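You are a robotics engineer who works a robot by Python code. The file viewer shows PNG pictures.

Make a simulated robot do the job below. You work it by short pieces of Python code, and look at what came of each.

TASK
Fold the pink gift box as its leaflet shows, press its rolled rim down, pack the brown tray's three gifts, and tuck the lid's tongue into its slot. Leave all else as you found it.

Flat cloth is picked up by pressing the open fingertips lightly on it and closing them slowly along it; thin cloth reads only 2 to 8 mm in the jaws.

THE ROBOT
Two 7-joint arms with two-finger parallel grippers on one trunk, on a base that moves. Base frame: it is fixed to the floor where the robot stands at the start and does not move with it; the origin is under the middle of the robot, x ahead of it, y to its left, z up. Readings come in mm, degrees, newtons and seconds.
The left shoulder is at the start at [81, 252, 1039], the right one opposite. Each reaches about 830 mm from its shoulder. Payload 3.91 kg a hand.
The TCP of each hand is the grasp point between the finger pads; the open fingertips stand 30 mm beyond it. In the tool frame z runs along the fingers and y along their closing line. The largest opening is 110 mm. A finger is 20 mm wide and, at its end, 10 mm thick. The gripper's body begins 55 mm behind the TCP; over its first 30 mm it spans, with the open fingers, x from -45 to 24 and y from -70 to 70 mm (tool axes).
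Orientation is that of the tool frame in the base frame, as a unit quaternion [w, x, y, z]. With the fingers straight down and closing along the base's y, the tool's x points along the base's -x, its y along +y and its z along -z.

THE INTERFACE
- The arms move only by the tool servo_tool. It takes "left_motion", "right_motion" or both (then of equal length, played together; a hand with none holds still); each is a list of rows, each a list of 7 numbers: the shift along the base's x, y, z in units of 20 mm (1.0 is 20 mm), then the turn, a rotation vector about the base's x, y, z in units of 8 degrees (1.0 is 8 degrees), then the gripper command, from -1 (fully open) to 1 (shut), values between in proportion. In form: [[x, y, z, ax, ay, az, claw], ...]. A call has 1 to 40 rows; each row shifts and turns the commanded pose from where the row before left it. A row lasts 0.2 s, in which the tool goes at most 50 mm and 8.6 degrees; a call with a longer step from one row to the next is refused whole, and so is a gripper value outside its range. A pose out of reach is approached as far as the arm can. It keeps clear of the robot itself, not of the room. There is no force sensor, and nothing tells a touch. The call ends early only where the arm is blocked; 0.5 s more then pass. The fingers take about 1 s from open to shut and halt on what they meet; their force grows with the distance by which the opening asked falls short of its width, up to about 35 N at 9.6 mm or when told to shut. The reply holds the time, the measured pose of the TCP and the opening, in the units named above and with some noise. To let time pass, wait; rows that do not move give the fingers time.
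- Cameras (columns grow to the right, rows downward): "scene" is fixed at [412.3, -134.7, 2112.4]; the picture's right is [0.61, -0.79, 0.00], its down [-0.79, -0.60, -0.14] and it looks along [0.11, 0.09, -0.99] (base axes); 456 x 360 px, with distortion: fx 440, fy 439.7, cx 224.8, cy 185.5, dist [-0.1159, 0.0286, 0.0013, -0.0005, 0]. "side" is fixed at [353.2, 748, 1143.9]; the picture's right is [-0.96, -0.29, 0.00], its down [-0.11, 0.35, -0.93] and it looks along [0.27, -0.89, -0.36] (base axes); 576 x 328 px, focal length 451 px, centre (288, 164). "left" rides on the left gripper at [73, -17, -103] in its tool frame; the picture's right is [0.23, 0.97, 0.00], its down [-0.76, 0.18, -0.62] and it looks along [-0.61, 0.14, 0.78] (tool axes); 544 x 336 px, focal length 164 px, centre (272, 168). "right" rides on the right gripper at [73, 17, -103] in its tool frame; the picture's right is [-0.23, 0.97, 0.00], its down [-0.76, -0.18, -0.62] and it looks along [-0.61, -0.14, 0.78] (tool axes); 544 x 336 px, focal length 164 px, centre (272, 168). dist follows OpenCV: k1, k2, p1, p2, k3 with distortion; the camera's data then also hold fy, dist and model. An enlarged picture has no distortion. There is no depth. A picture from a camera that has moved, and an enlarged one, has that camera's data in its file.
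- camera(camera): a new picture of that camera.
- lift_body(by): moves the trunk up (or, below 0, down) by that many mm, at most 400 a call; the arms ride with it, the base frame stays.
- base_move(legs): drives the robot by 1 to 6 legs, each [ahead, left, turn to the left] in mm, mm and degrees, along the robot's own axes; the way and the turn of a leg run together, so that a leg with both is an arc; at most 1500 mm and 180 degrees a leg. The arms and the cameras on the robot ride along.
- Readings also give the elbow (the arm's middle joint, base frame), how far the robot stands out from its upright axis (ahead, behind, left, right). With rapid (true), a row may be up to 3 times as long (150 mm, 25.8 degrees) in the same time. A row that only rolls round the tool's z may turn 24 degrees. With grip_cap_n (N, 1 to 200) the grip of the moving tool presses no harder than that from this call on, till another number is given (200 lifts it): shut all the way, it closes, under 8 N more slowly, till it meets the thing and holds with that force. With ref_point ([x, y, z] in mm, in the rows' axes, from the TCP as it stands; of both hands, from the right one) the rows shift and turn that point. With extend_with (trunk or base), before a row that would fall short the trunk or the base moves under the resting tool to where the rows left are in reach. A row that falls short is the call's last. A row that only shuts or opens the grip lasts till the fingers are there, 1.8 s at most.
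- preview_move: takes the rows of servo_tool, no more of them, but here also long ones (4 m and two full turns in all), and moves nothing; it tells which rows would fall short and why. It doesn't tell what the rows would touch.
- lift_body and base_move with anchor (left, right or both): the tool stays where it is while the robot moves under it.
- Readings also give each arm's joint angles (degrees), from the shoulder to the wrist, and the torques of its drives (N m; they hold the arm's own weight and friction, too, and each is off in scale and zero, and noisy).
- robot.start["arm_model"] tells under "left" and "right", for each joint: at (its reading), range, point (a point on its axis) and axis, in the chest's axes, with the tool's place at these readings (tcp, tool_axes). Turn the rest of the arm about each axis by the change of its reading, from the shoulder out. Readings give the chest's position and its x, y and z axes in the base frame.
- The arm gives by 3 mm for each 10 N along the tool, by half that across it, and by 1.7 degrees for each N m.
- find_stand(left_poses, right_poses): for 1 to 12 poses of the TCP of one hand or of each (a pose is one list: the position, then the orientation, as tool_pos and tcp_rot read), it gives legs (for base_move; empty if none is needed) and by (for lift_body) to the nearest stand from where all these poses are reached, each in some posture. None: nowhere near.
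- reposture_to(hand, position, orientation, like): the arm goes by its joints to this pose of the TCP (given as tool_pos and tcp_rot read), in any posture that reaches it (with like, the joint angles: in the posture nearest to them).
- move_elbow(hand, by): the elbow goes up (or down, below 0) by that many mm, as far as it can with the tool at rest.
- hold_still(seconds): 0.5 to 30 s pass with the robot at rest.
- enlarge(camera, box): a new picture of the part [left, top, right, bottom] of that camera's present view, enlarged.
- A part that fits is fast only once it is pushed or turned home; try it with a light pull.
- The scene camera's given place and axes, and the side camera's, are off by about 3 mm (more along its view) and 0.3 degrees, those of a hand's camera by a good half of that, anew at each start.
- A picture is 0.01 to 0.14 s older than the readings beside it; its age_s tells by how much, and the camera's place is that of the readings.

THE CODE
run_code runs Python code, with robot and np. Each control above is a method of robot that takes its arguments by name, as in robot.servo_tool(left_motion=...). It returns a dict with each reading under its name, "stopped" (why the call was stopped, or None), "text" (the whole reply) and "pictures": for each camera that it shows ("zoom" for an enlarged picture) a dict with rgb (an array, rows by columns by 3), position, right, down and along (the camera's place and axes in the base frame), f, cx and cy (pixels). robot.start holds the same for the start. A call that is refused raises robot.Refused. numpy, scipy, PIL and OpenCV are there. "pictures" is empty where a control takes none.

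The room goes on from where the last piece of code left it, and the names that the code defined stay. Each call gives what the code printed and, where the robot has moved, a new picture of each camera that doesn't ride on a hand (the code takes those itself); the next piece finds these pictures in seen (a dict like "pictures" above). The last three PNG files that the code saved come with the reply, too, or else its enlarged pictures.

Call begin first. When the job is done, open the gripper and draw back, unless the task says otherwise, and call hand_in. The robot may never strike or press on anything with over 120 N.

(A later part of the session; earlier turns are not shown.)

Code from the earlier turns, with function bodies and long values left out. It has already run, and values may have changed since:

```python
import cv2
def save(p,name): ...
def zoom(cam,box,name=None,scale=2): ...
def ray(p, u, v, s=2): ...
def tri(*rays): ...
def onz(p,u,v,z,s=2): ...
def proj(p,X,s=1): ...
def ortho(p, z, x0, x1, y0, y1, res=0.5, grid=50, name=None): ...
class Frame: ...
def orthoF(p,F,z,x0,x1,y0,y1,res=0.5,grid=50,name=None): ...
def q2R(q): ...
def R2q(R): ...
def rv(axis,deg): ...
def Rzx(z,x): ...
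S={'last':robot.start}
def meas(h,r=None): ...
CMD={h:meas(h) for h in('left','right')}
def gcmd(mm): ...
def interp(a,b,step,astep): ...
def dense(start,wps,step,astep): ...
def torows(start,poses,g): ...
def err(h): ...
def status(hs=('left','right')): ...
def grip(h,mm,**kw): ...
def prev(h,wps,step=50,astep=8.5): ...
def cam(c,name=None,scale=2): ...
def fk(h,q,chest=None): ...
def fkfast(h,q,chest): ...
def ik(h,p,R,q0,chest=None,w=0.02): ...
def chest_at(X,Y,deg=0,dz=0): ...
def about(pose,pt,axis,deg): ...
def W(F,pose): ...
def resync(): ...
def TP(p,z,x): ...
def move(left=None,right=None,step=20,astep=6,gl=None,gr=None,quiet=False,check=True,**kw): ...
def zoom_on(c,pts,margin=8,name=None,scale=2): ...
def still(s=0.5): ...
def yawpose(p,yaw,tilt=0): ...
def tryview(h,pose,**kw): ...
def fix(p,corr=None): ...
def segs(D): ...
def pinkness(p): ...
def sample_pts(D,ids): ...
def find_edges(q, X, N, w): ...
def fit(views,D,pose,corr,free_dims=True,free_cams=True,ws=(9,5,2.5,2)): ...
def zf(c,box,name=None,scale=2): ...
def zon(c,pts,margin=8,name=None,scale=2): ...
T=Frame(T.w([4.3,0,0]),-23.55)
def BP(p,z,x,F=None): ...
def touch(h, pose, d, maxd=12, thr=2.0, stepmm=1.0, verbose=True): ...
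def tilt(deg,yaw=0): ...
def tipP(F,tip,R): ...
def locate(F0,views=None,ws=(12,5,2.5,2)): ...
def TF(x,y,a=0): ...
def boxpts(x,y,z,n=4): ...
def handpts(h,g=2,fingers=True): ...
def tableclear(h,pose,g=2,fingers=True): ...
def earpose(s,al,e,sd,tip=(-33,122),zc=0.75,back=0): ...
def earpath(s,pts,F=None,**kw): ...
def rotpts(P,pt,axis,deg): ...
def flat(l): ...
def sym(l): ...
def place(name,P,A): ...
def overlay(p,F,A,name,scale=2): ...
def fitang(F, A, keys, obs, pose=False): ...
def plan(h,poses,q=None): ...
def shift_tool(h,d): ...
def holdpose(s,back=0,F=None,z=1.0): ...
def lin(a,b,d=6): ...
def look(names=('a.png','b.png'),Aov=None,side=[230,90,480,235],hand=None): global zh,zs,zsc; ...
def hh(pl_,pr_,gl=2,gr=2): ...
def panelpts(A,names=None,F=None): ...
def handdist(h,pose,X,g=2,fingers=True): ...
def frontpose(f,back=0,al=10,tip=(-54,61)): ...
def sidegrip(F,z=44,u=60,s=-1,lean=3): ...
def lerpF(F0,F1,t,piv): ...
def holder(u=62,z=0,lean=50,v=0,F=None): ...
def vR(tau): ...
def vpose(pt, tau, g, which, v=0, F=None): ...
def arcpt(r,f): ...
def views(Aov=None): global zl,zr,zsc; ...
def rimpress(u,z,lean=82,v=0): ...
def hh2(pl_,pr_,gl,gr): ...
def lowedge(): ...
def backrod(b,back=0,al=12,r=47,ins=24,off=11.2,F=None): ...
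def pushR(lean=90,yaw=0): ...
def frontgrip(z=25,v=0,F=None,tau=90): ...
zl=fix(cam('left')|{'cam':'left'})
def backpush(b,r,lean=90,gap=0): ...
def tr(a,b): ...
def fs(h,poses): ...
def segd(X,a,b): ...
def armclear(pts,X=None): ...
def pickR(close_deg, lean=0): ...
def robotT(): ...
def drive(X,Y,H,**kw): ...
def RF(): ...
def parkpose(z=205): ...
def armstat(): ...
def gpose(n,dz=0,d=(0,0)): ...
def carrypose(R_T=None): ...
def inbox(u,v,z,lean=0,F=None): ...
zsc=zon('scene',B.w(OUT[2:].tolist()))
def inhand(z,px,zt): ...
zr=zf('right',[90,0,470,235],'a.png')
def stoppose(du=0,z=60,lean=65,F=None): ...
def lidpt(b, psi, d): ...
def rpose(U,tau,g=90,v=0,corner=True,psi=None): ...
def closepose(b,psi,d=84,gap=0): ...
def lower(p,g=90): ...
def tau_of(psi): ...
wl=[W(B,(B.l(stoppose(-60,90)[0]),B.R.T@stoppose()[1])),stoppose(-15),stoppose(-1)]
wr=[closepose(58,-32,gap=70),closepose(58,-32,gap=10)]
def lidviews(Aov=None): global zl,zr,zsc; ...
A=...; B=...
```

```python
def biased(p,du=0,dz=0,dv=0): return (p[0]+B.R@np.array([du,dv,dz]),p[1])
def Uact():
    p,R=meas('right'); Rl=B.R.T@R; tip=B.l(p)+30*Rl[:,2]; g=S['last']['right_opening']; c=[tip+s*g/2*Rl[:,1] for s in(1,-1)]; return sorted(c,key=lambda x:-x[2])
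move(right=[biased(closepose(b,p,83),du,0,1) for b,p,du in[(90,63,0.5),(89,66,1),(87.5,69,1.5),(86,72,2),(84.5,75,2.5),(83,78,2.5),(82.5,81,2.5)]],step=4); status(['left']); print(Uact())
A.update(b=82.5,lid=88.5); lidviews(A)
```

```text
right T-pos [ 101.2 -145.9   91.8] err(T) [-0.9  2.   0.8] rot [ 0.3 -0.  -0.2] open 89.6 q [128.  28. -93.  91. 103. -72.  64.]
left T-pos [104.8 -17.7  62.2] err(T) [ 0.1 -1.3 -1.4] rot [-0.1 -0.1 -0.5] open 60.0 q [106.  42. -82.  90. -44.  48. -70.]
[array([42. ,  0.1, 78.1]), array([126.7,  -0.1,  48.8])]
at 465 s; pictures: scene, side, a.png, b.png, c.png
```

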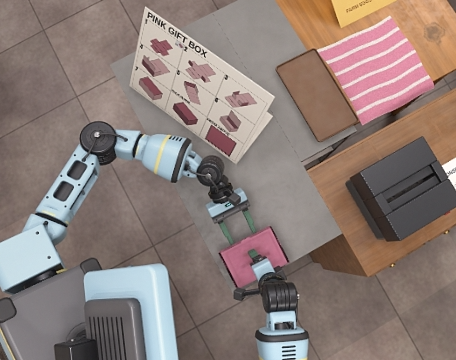

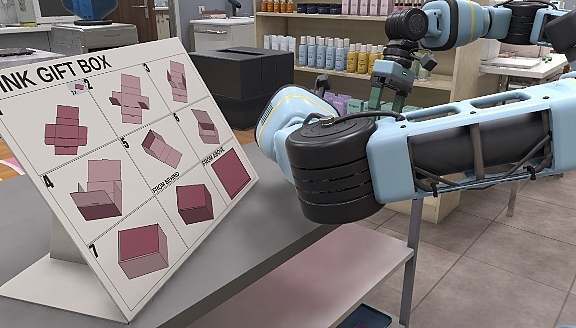

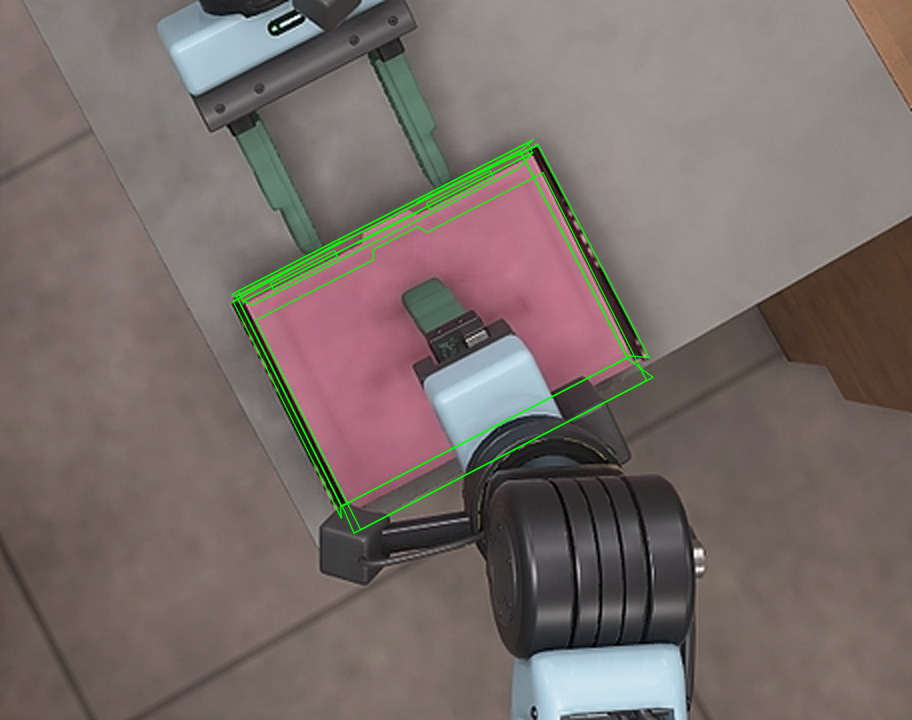

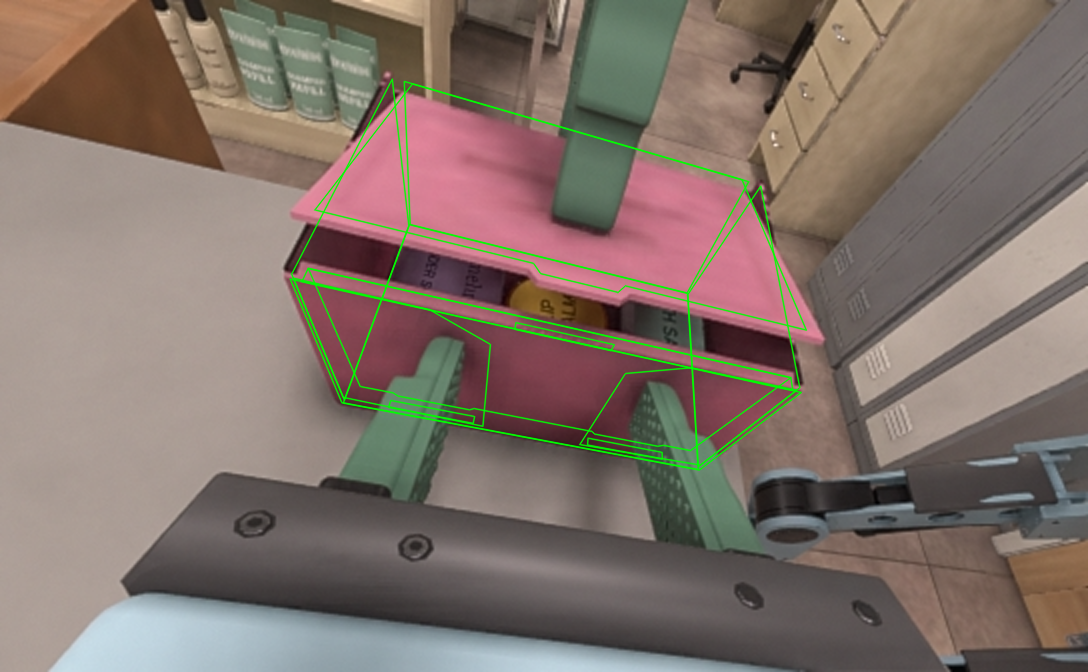

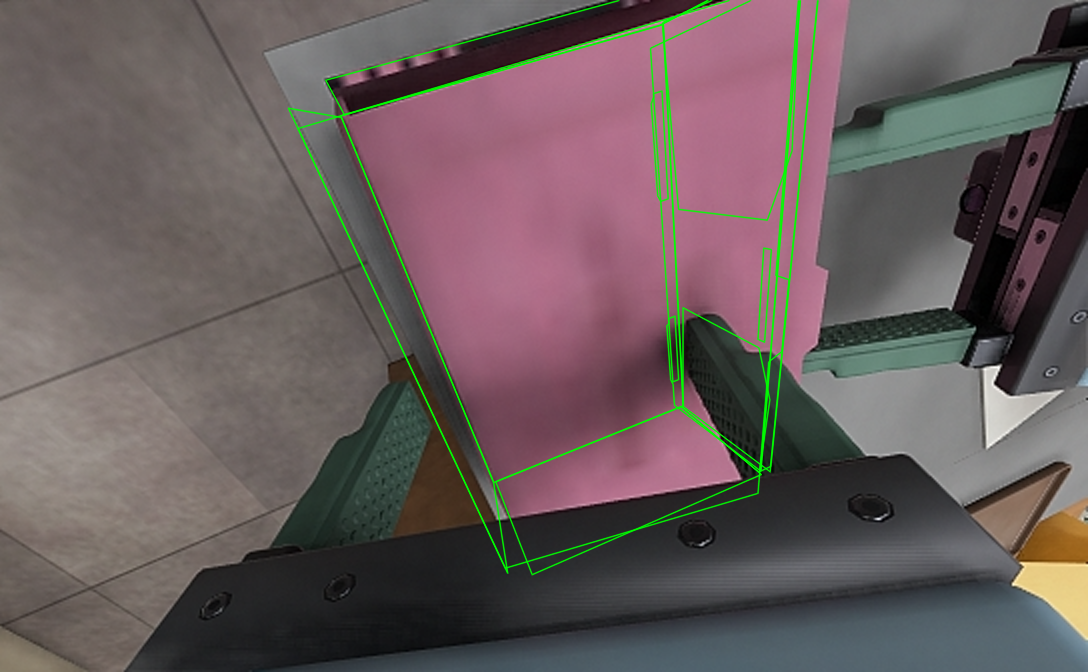

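```python
A=fitang(B,dict(A,b=90.5,lid=80),['b','lid'],[(zl,(292,215),'lid',(290.1,77.1)),(zl,(824,342),'lid',(290.1,-77.1)),(zr,(817,265),'lid',(290.1,-14.5)),(zr,(828,271),'lid',(294.5,-12)),(zr,(347,115),'lid',(178.2,-77.1))])
print(place('lid',flat([(178.2,0),(294.5,0)]),A))
def rU(u,z,tau=72,g=90): return biased(rpose((u,z),tau,g),2,-0.8,1)
move(right=[rU(48,76.8),rU(60,74.4),rU(72,72.2)],step=4); print(Uact())
lidviews(A)
```

```text
{'b': 92.3, 'lid': 76.4} miss [1.  0.5 0.7 0.7 0.2] 
[[112.5   0.   63.9]
 [ -1.6   0.   86.7]]
right T-pos [  99.2 -175.8   88.7] err(T) [-1.9  2.   2.7] rot [ 0.2 -0.1 -0. ] open 89.6 q [128.  32. -92.  93. 102. -73.  62.]
[array([72.2, -0.9, 74.2]), array([157.3,  -0.9,  46.2])]
at 467 s; pictures: scene, side, a.png, b.png, c.png
```

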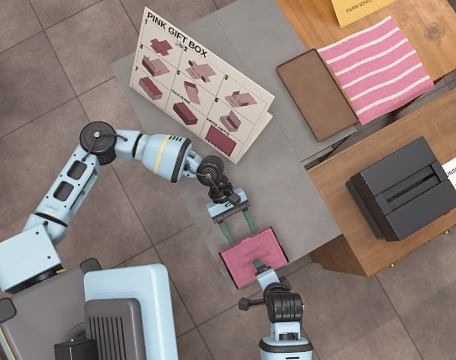

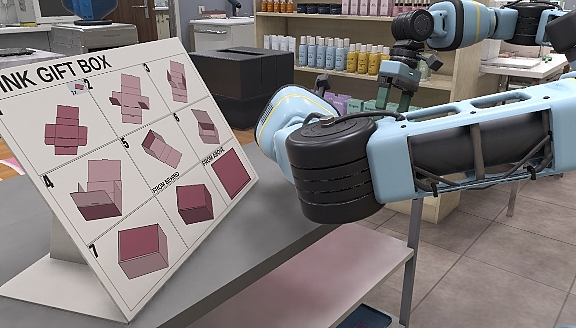

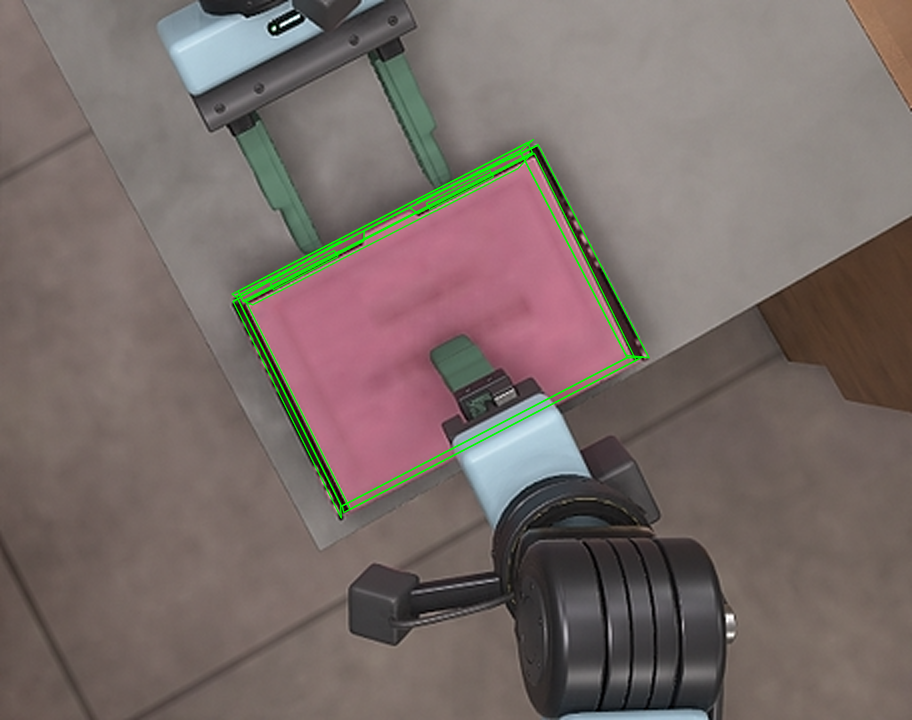

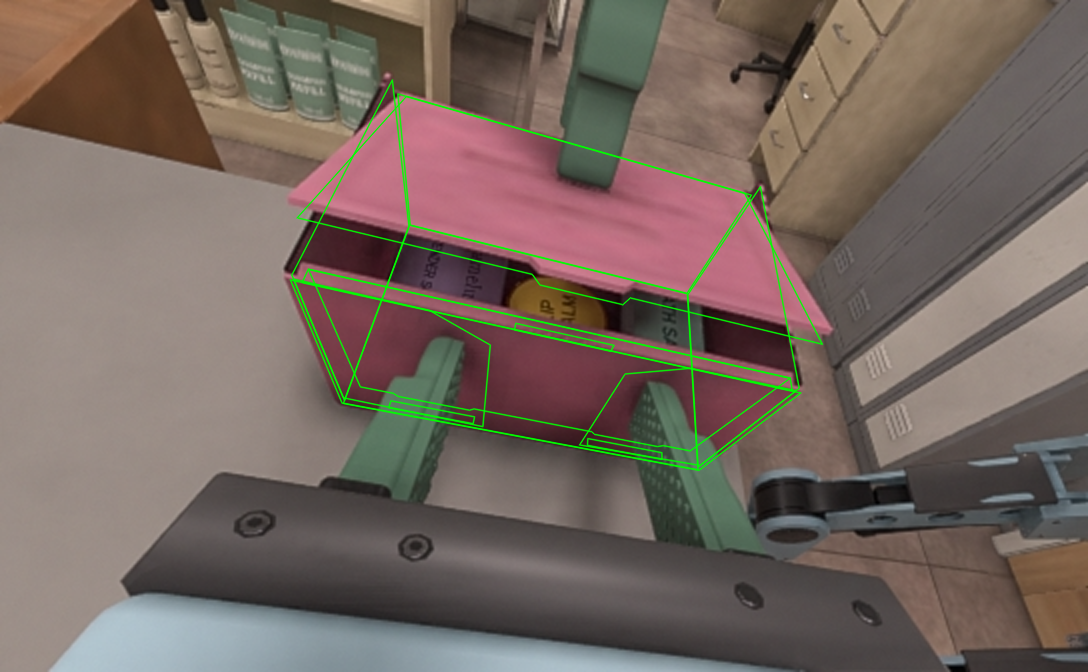

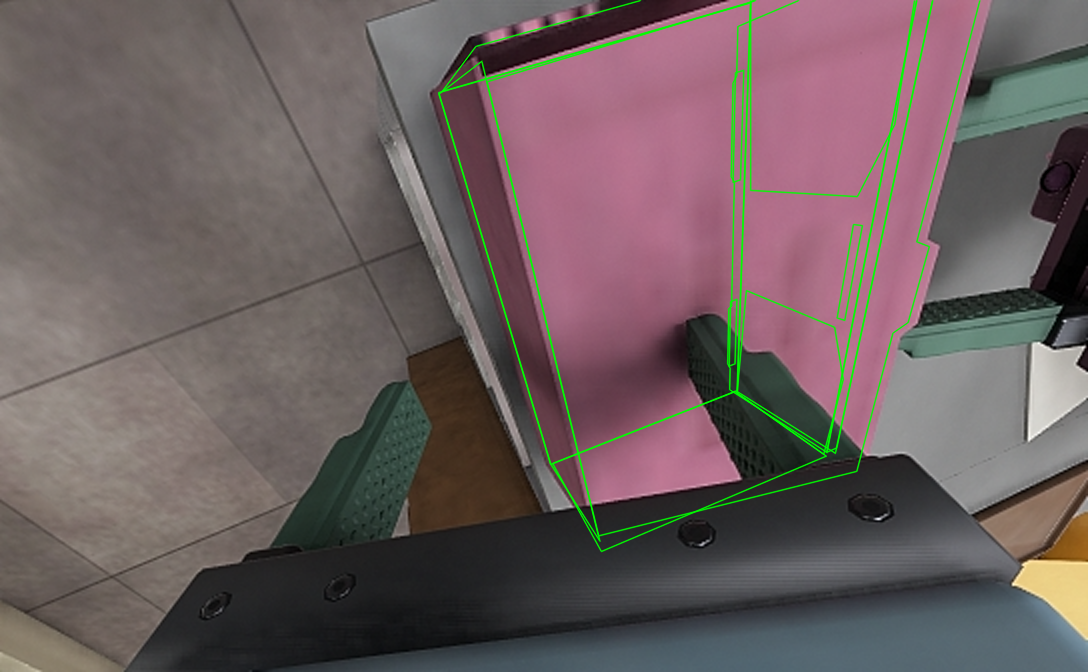

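```python
move(right=[rU(72,69.5)]*2,step=4); print(Uact())
move(right=[rU(84,67.3),rU(96,65.3)],step=7); print(Uact()); print(S['last']['right_joint torques'])
lidviews(A)
```

```text
right T-pos [ 100.2 -175.2   84.9] err(T) [-0.9  2.7  1.6] rot [ 0.2 -0.1 -0. ] open 89.6 q [128.  32. -93.  93. 102. -73.  62.]
[array([71.5,  0.1, 70.4]), array([156.6,   0.1,  42.4])]
right T-pos [  98.2 -198.6   81.3] err(T) [-2.   3.2  2.2] rot [ 0.3 -0.1 -0. ] open 89.6 q [127.  35. -92.  95. 102. -73.  61.]
[array([95. , -1.1, 66.9]), array([180. ,  -1.1,  38.7])]
[12.27, 1.11, 4.19, -0.2, 0.13, 0.05, -0.05]
at 469 s; pictures: scene, side, a.png, b.png, c.png
```

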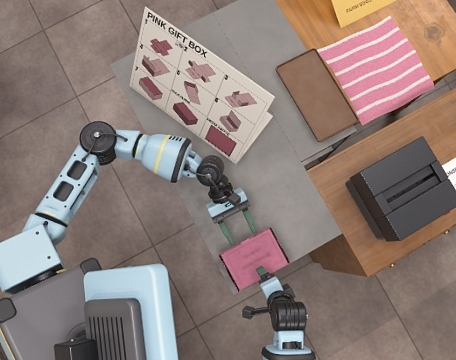

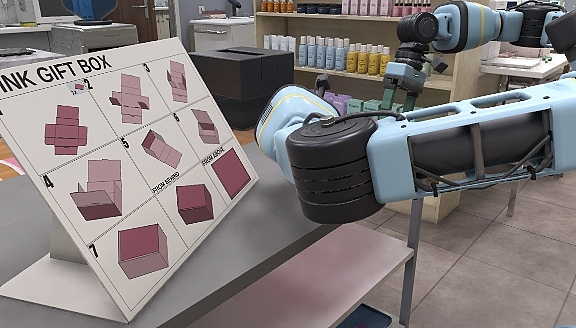

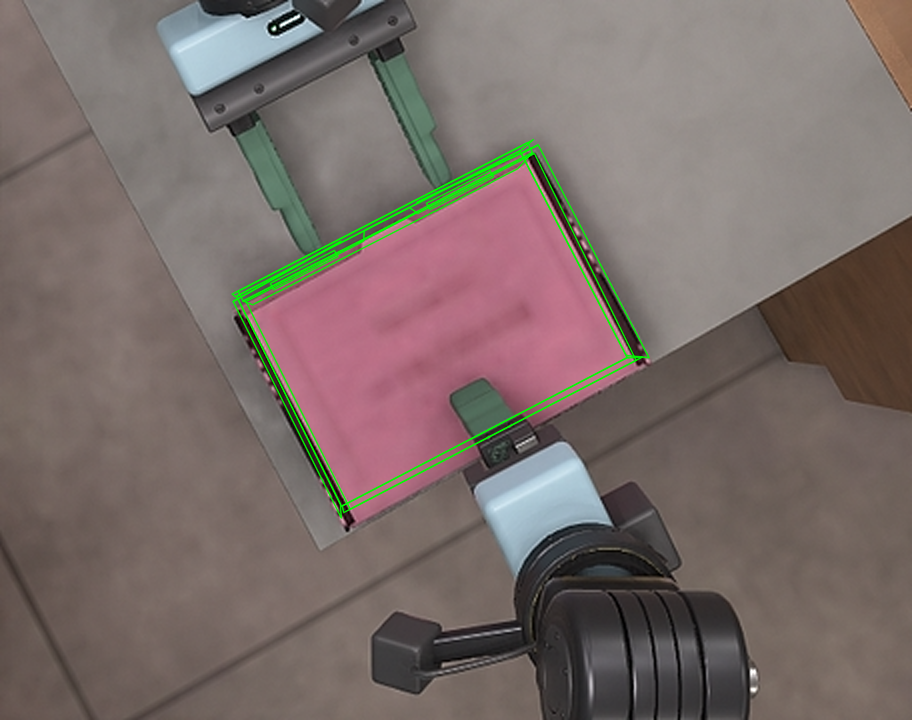

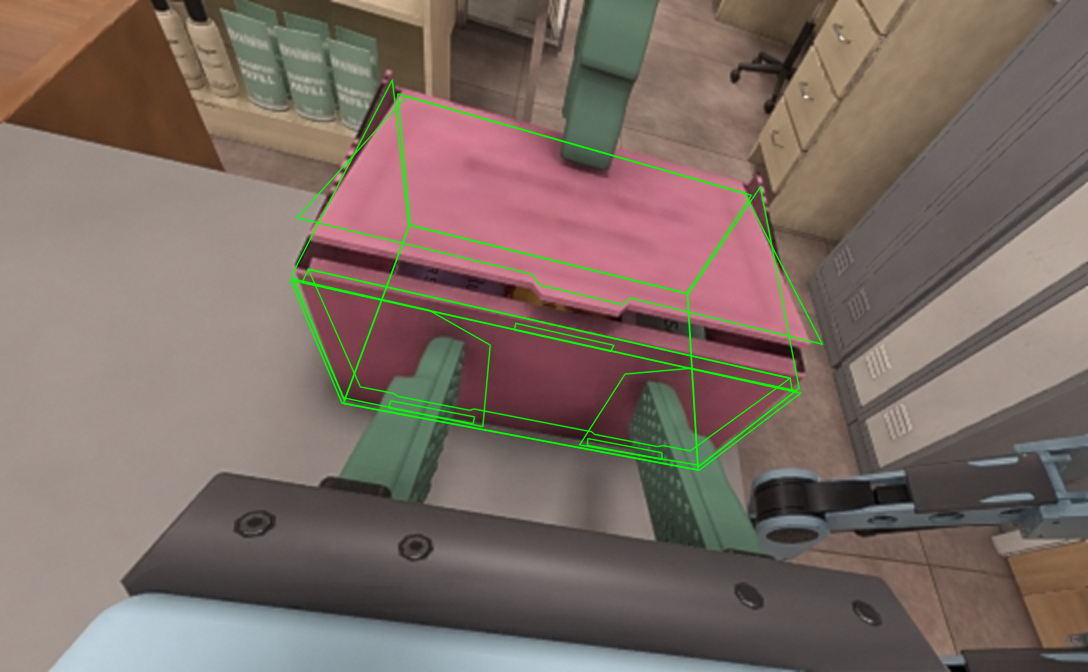

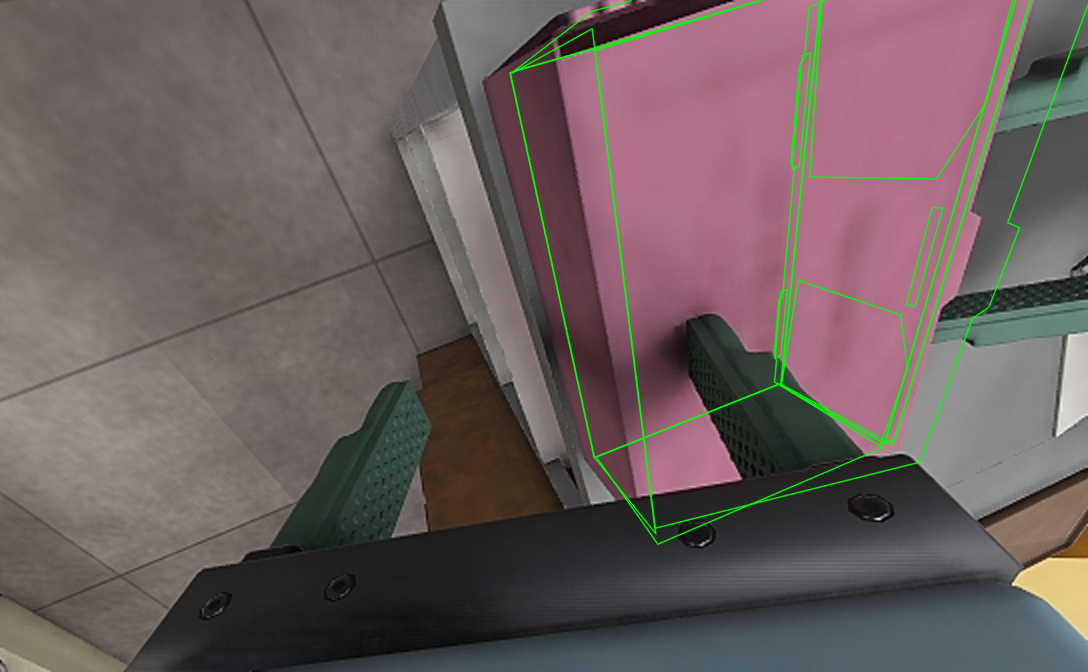

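```python
c1=zon('right',B.w([[105,-85,70],[130,-70,55],[125,-85,70]]),margin=8,name='a.png')
c2=zon('scene',B.w([[105,90,70],[135,60,60],[100,60,60],[135,90,60]]),margin=3,name='b.png')
c3=zon('left',B.w([[0,-25,65],[0,25,65],[10,-25,85],[10,25,85]]),margin=8,name='c.png')
```

```text
at 469 s; pictures: a.png, b.png, c.png
```

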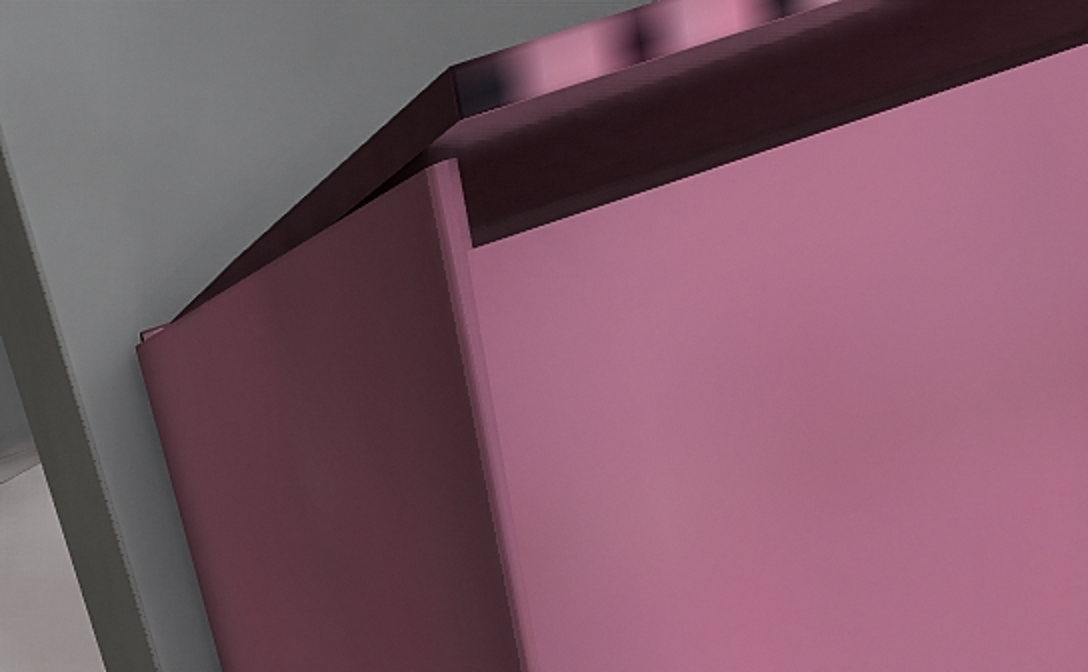

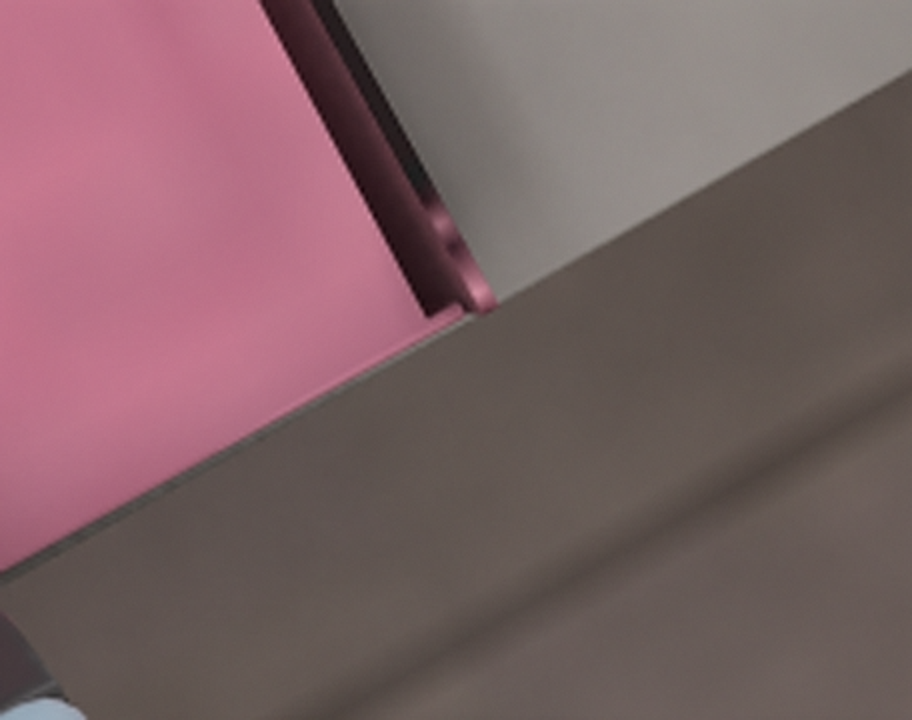

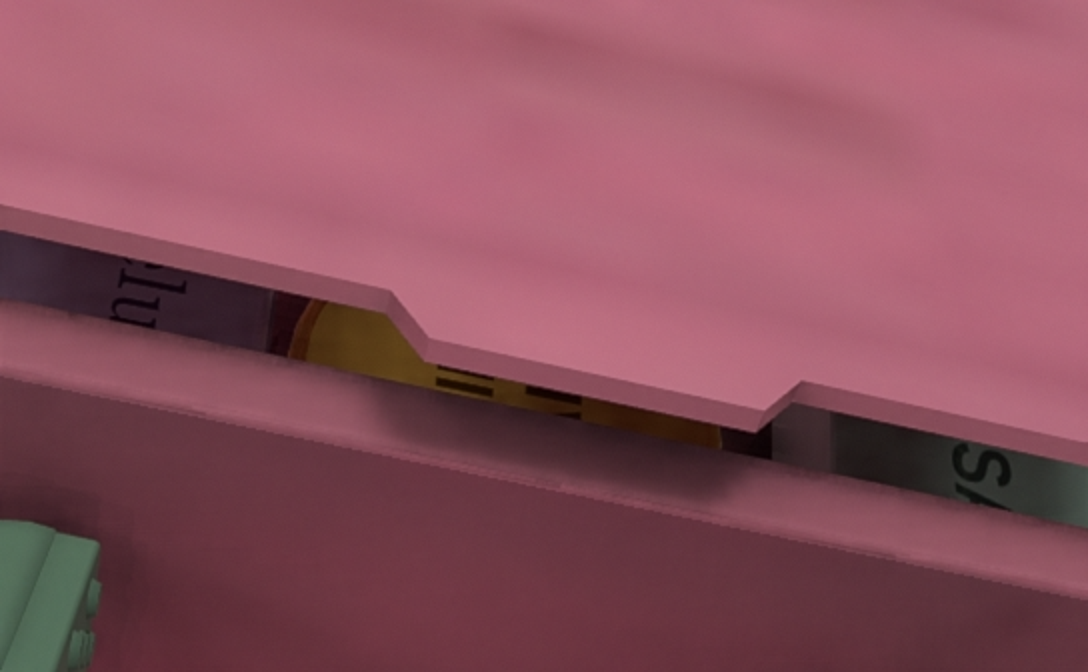

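```python
B,A=fitang(B,dict(A,b=91,lid=82),['b','lid'],[(zsc,(645,365),'sl',(113.8,148)),(zsc,(533,156),'sl',(0,148)),(zsc,(349,530),'sr',(113.8,-148)),(zsc,(236,317),'sr',(0,-148)),
  (c1,(456,93),'sr',(113.8,-148)),(c1,(140,342),'base',(115.7,-81)),(c1,(443,162),'b',(178.2,-80.6)),(zl,(311,236),'lid',(290.1,77.1)),(zl,(812,347),'lid',(290.1,-77.1)),(zr,(972,211),'lid',(290.1,-14.5)),(c3,(425,350),'lid',(294.5,12)),(c3,(760,420),'lid',(294.5,-12))],pose=True)
print(place('lid',flat([(178.2,0),(290.1,0),(294.5,0)]),A)); print(Uact())
overlay(c3,B,A,'a.png'); overlay(zr,B,A,'b.png'); overlay(c1,B,A,'c.png');
```

```text
{'b': 92.3, 'lid': 80.2} miss [3.2 1.9 1.  0.8 0.3 1.  1.1 1.7 0.8 0.7 1.4 1. ] ('box in T', array([101.6, -57.1]), np.float64(-90.7))
[[112.4   0.   63.9]
 [  1.5   0.   78.5]
 [ -2.9   0.   79.1]]
[array([89.6, -0.4, 66.9]), array([174.6,  -2.4,  38.7])]
at 469 s; pictures: a.png, b.png, c.png
```

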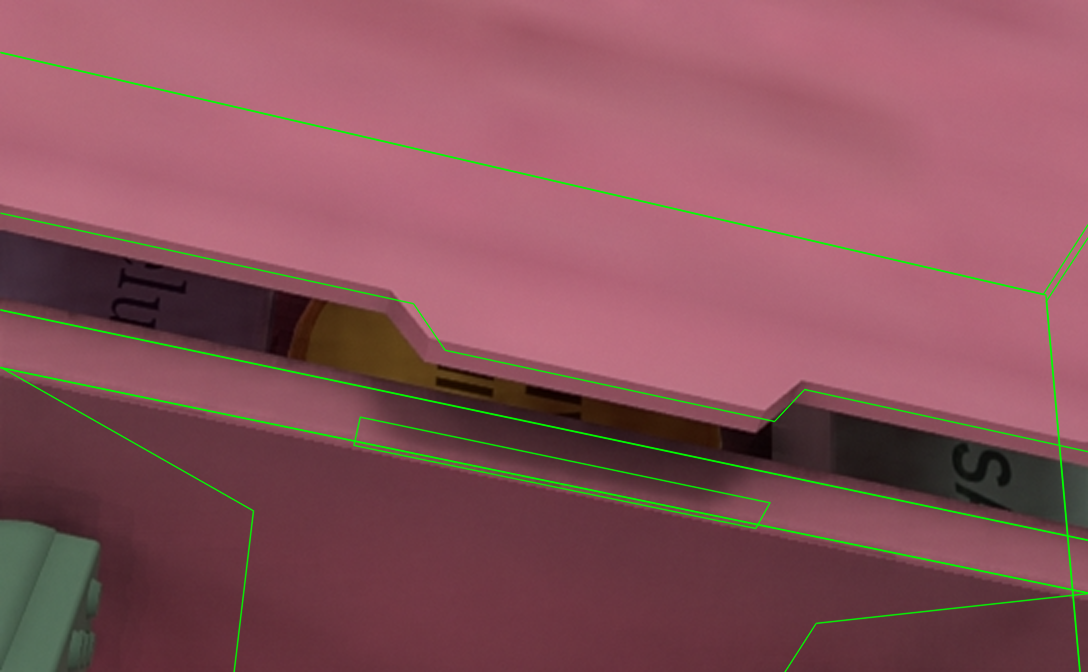

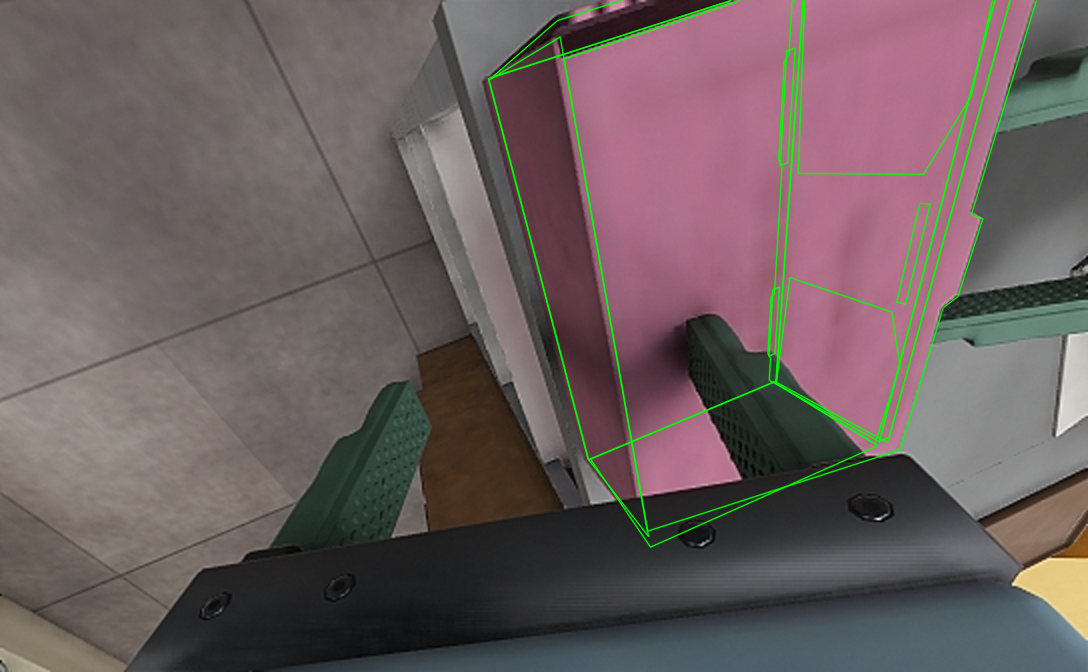

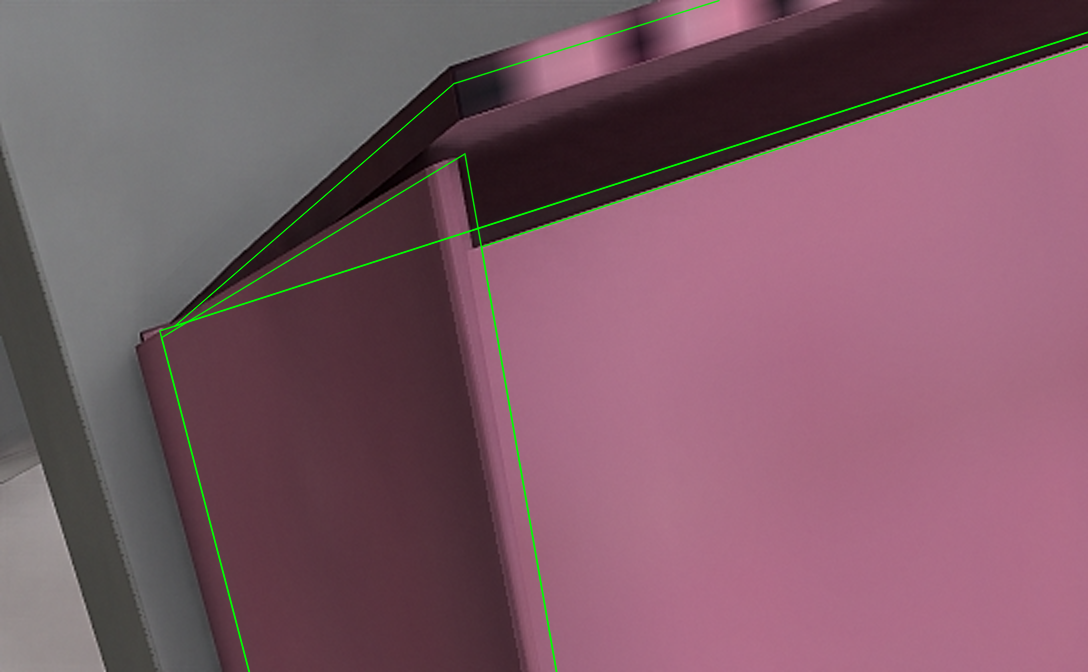

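```python
print(status())
print(B, A)
print(err('left'), err('right'))
lidviews(None)
```

```text
left T-pos [104.6 -17.7  62.5] err(T) [-0.1 -1.2 -1.1] rot [-0.1 -0.2 -0.4] open 60.0 q [106.  42. -82.  90. -44.  48. -70.]
right T-pos [  98.2 -198.6   81.3] err(T) [-2.   3.2  2.2] rot [ 0.3 -0.1 -0. ] open 89.6 q [127.  35. -92.  95. 102. -73.  61.]
None
<Frame object at 0x7f05c9349670> {'el': 88, 'er': 88, 'sl': 88.5, 'sr': 88.5, 'f': 88.5, 'r1': 90, 'r2': 88, 'b': np.float64(92.31601734926365), 'lid': np.float64(80.17169938828552)}
(array([-0.6, -1.1, -1.1]), array([-0.1, -0.1, -0.4])) (array([-0.6,  3.7,  2.2]), array([ 0.2, -0.2, -0. ]))
at 469 s; pictures: a.png, b.png, c.png
```

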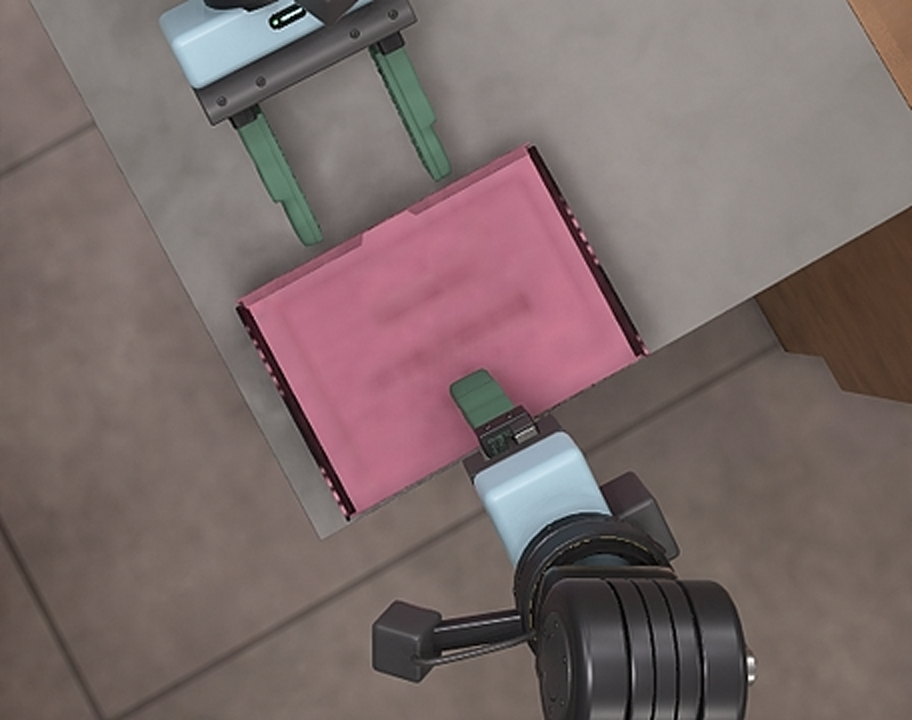

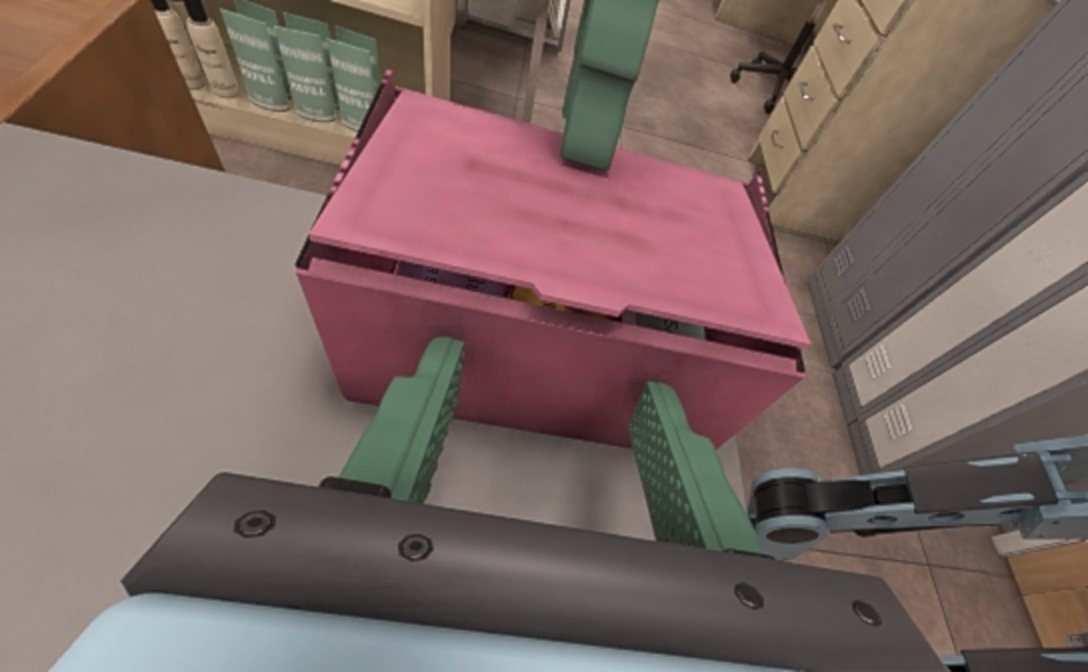

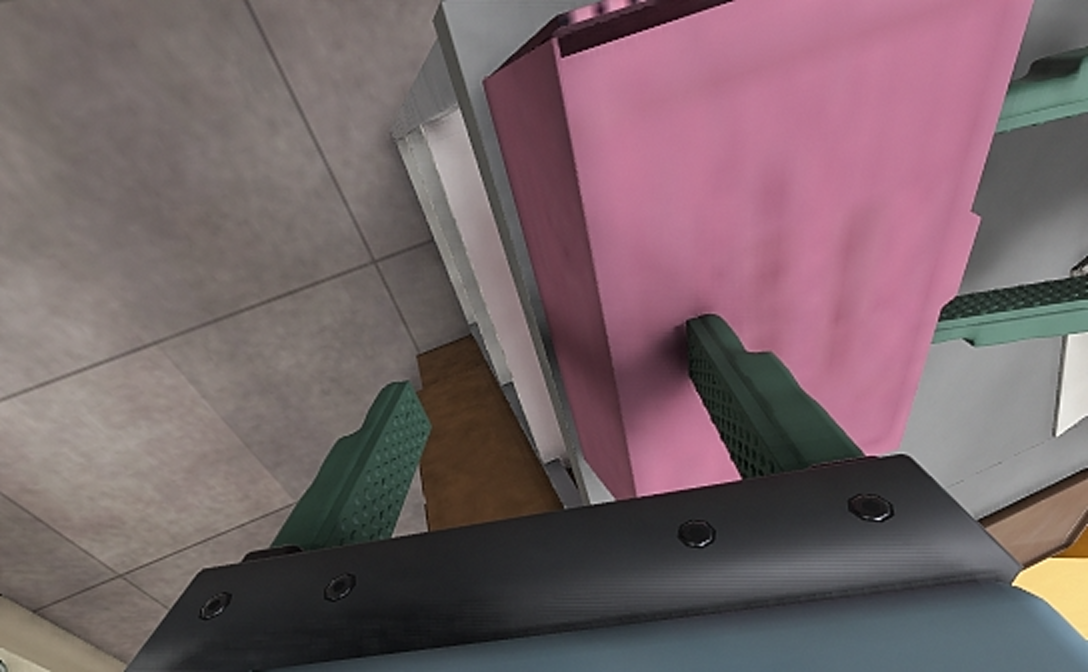

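```python
import os
print(sorted(os.listdir('pics'))[:60], len(os.listdir('pics')))
pts=T.w([[197,160,0],[335,222,260],[197,160,260],[370,100,0],[370,100,260],[335,222,0]])
z1=zon('scene',pts,name='a.png')
p=robot.camera(camera='left')['pictures']['left']; save(cv2.resize(p['rgb'],None,fx=2,fy=2,interpolation=cv2.INTER_CUBIC),'b.png')
p=robot.camera(camera='right')['pictures']['right']; save(cv2.resize(p['rgb'],None,fx=2,fy=2,interpolation=cv2.INTER_CUBIC),'c.png')
```

```text
['000_left.json', '000_left.png', '000_right.json', '000_right.png', '000_scene.json', '000_scene.png', '000_side.json', '000_side.png', '001_scene.json', '001_scene.png', '001_side.json', '001_side.png', '002_zoom.json', '002_zoom.png', '003_zoom.json', '003_zoom.png', '004_zoom.json', '004_zoom.png', '005_zoom.json', '005_zoom.png', '006_zoom.json', '006_zoom.png', '007_zoom.json', '007_zoom.png', '008_zoom.json', '008_zoom.png', '009_zoom.json', '009_zoom.png', '010_zoom.json', '010_zoom.png', '011_zoom.json', '011_zoom.png', '012_zoom.json', '012_zoom.png', '013_zoom.json', '013_zoom.png', '014_zoom.json', '014_zoom.png', '015_zoom.json', '015_zoom.png', '016_zoom.json', '016_zoom.png', '017_zoom.json', '017_zoom.png', '018_zoom.json', '018_zoom.png', '019_left.json', '019_left.png', '020_right.json', '020_right.png', '021_zoom.json', '021_zoom.png', '022_zoom.json', '022_zoom.png', '029_scene.json', '029_scene.png', '029_side.json', '029_side.png', '031_right.json', '031_right.png'] 786
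at 469 s; pictures: a.png, b.png, c.png
```

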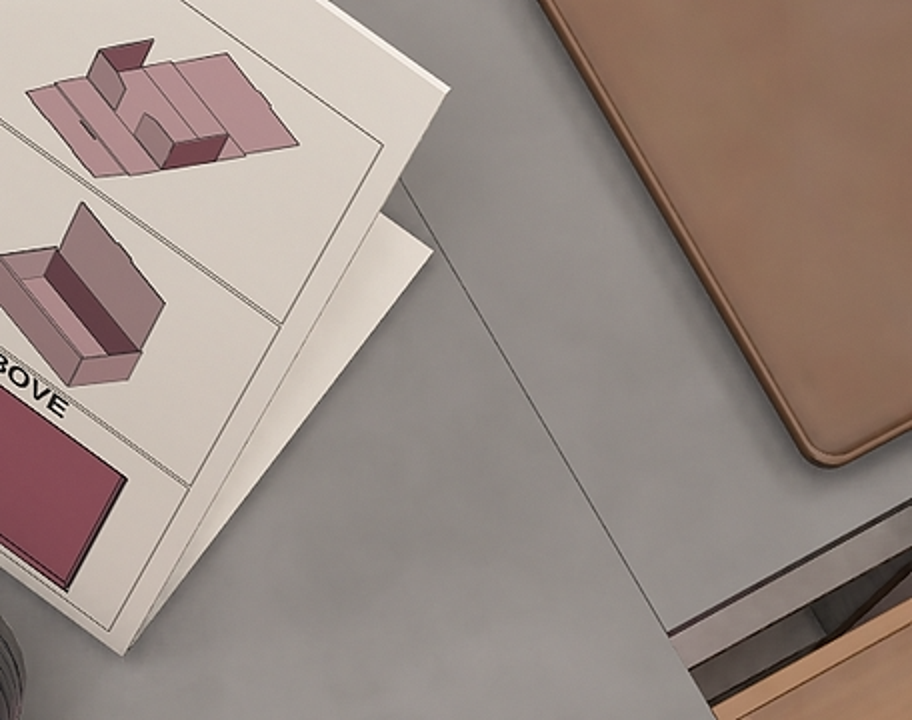

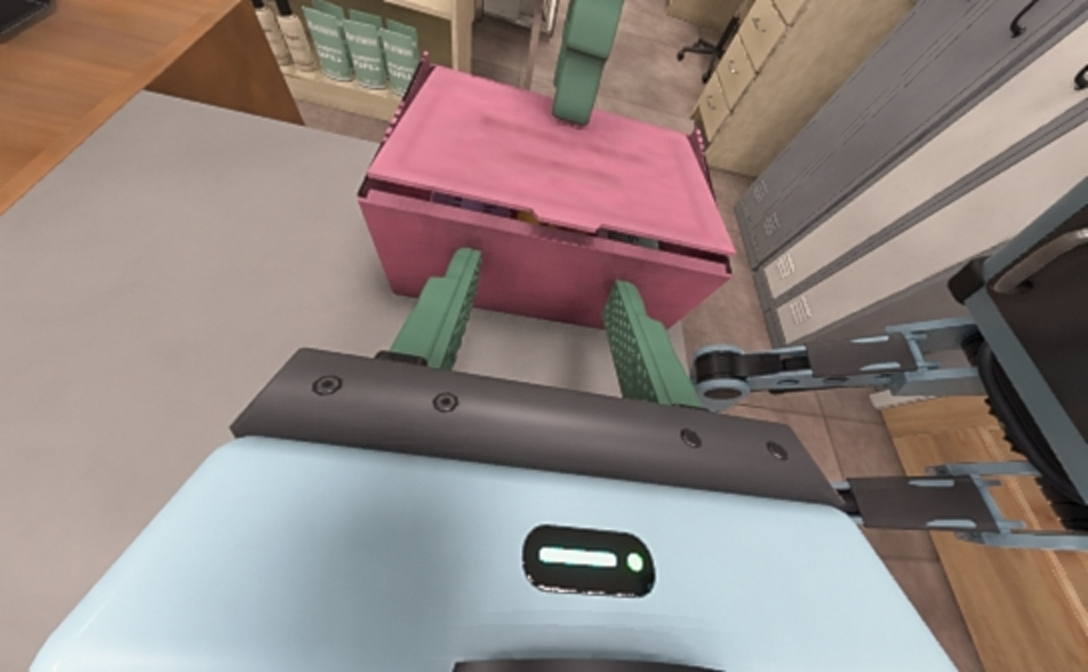

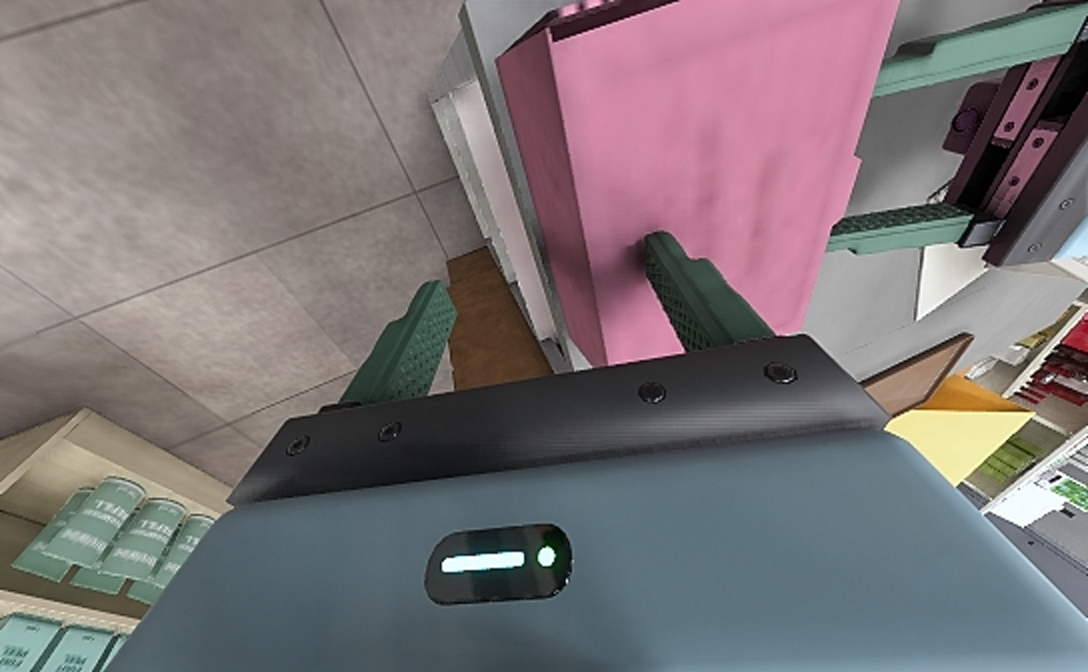

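```python
from PIL import Image
fs=[f for f in sorted(os.listdir('pics')) if f.endswith('zoom.png')][:36]
ims=[]
for f in fs:
    im=np.array(Image.open('pics/'+f).convert('RGB')); im=cv2.resize(im,(200,140)); cv2.putText(im,f[:3],(2,14),0,0.5,(255,0,0),2); ims.append(im)
while len(ims)%6: ims.append(np.zeros_like(ims[0]))
save(np.vstack([np.hstack(ims[i:i+6]) for i in range(0,len(ims),6)]),'a.png')
```

```text
at 469 s; pictures: a.png
```

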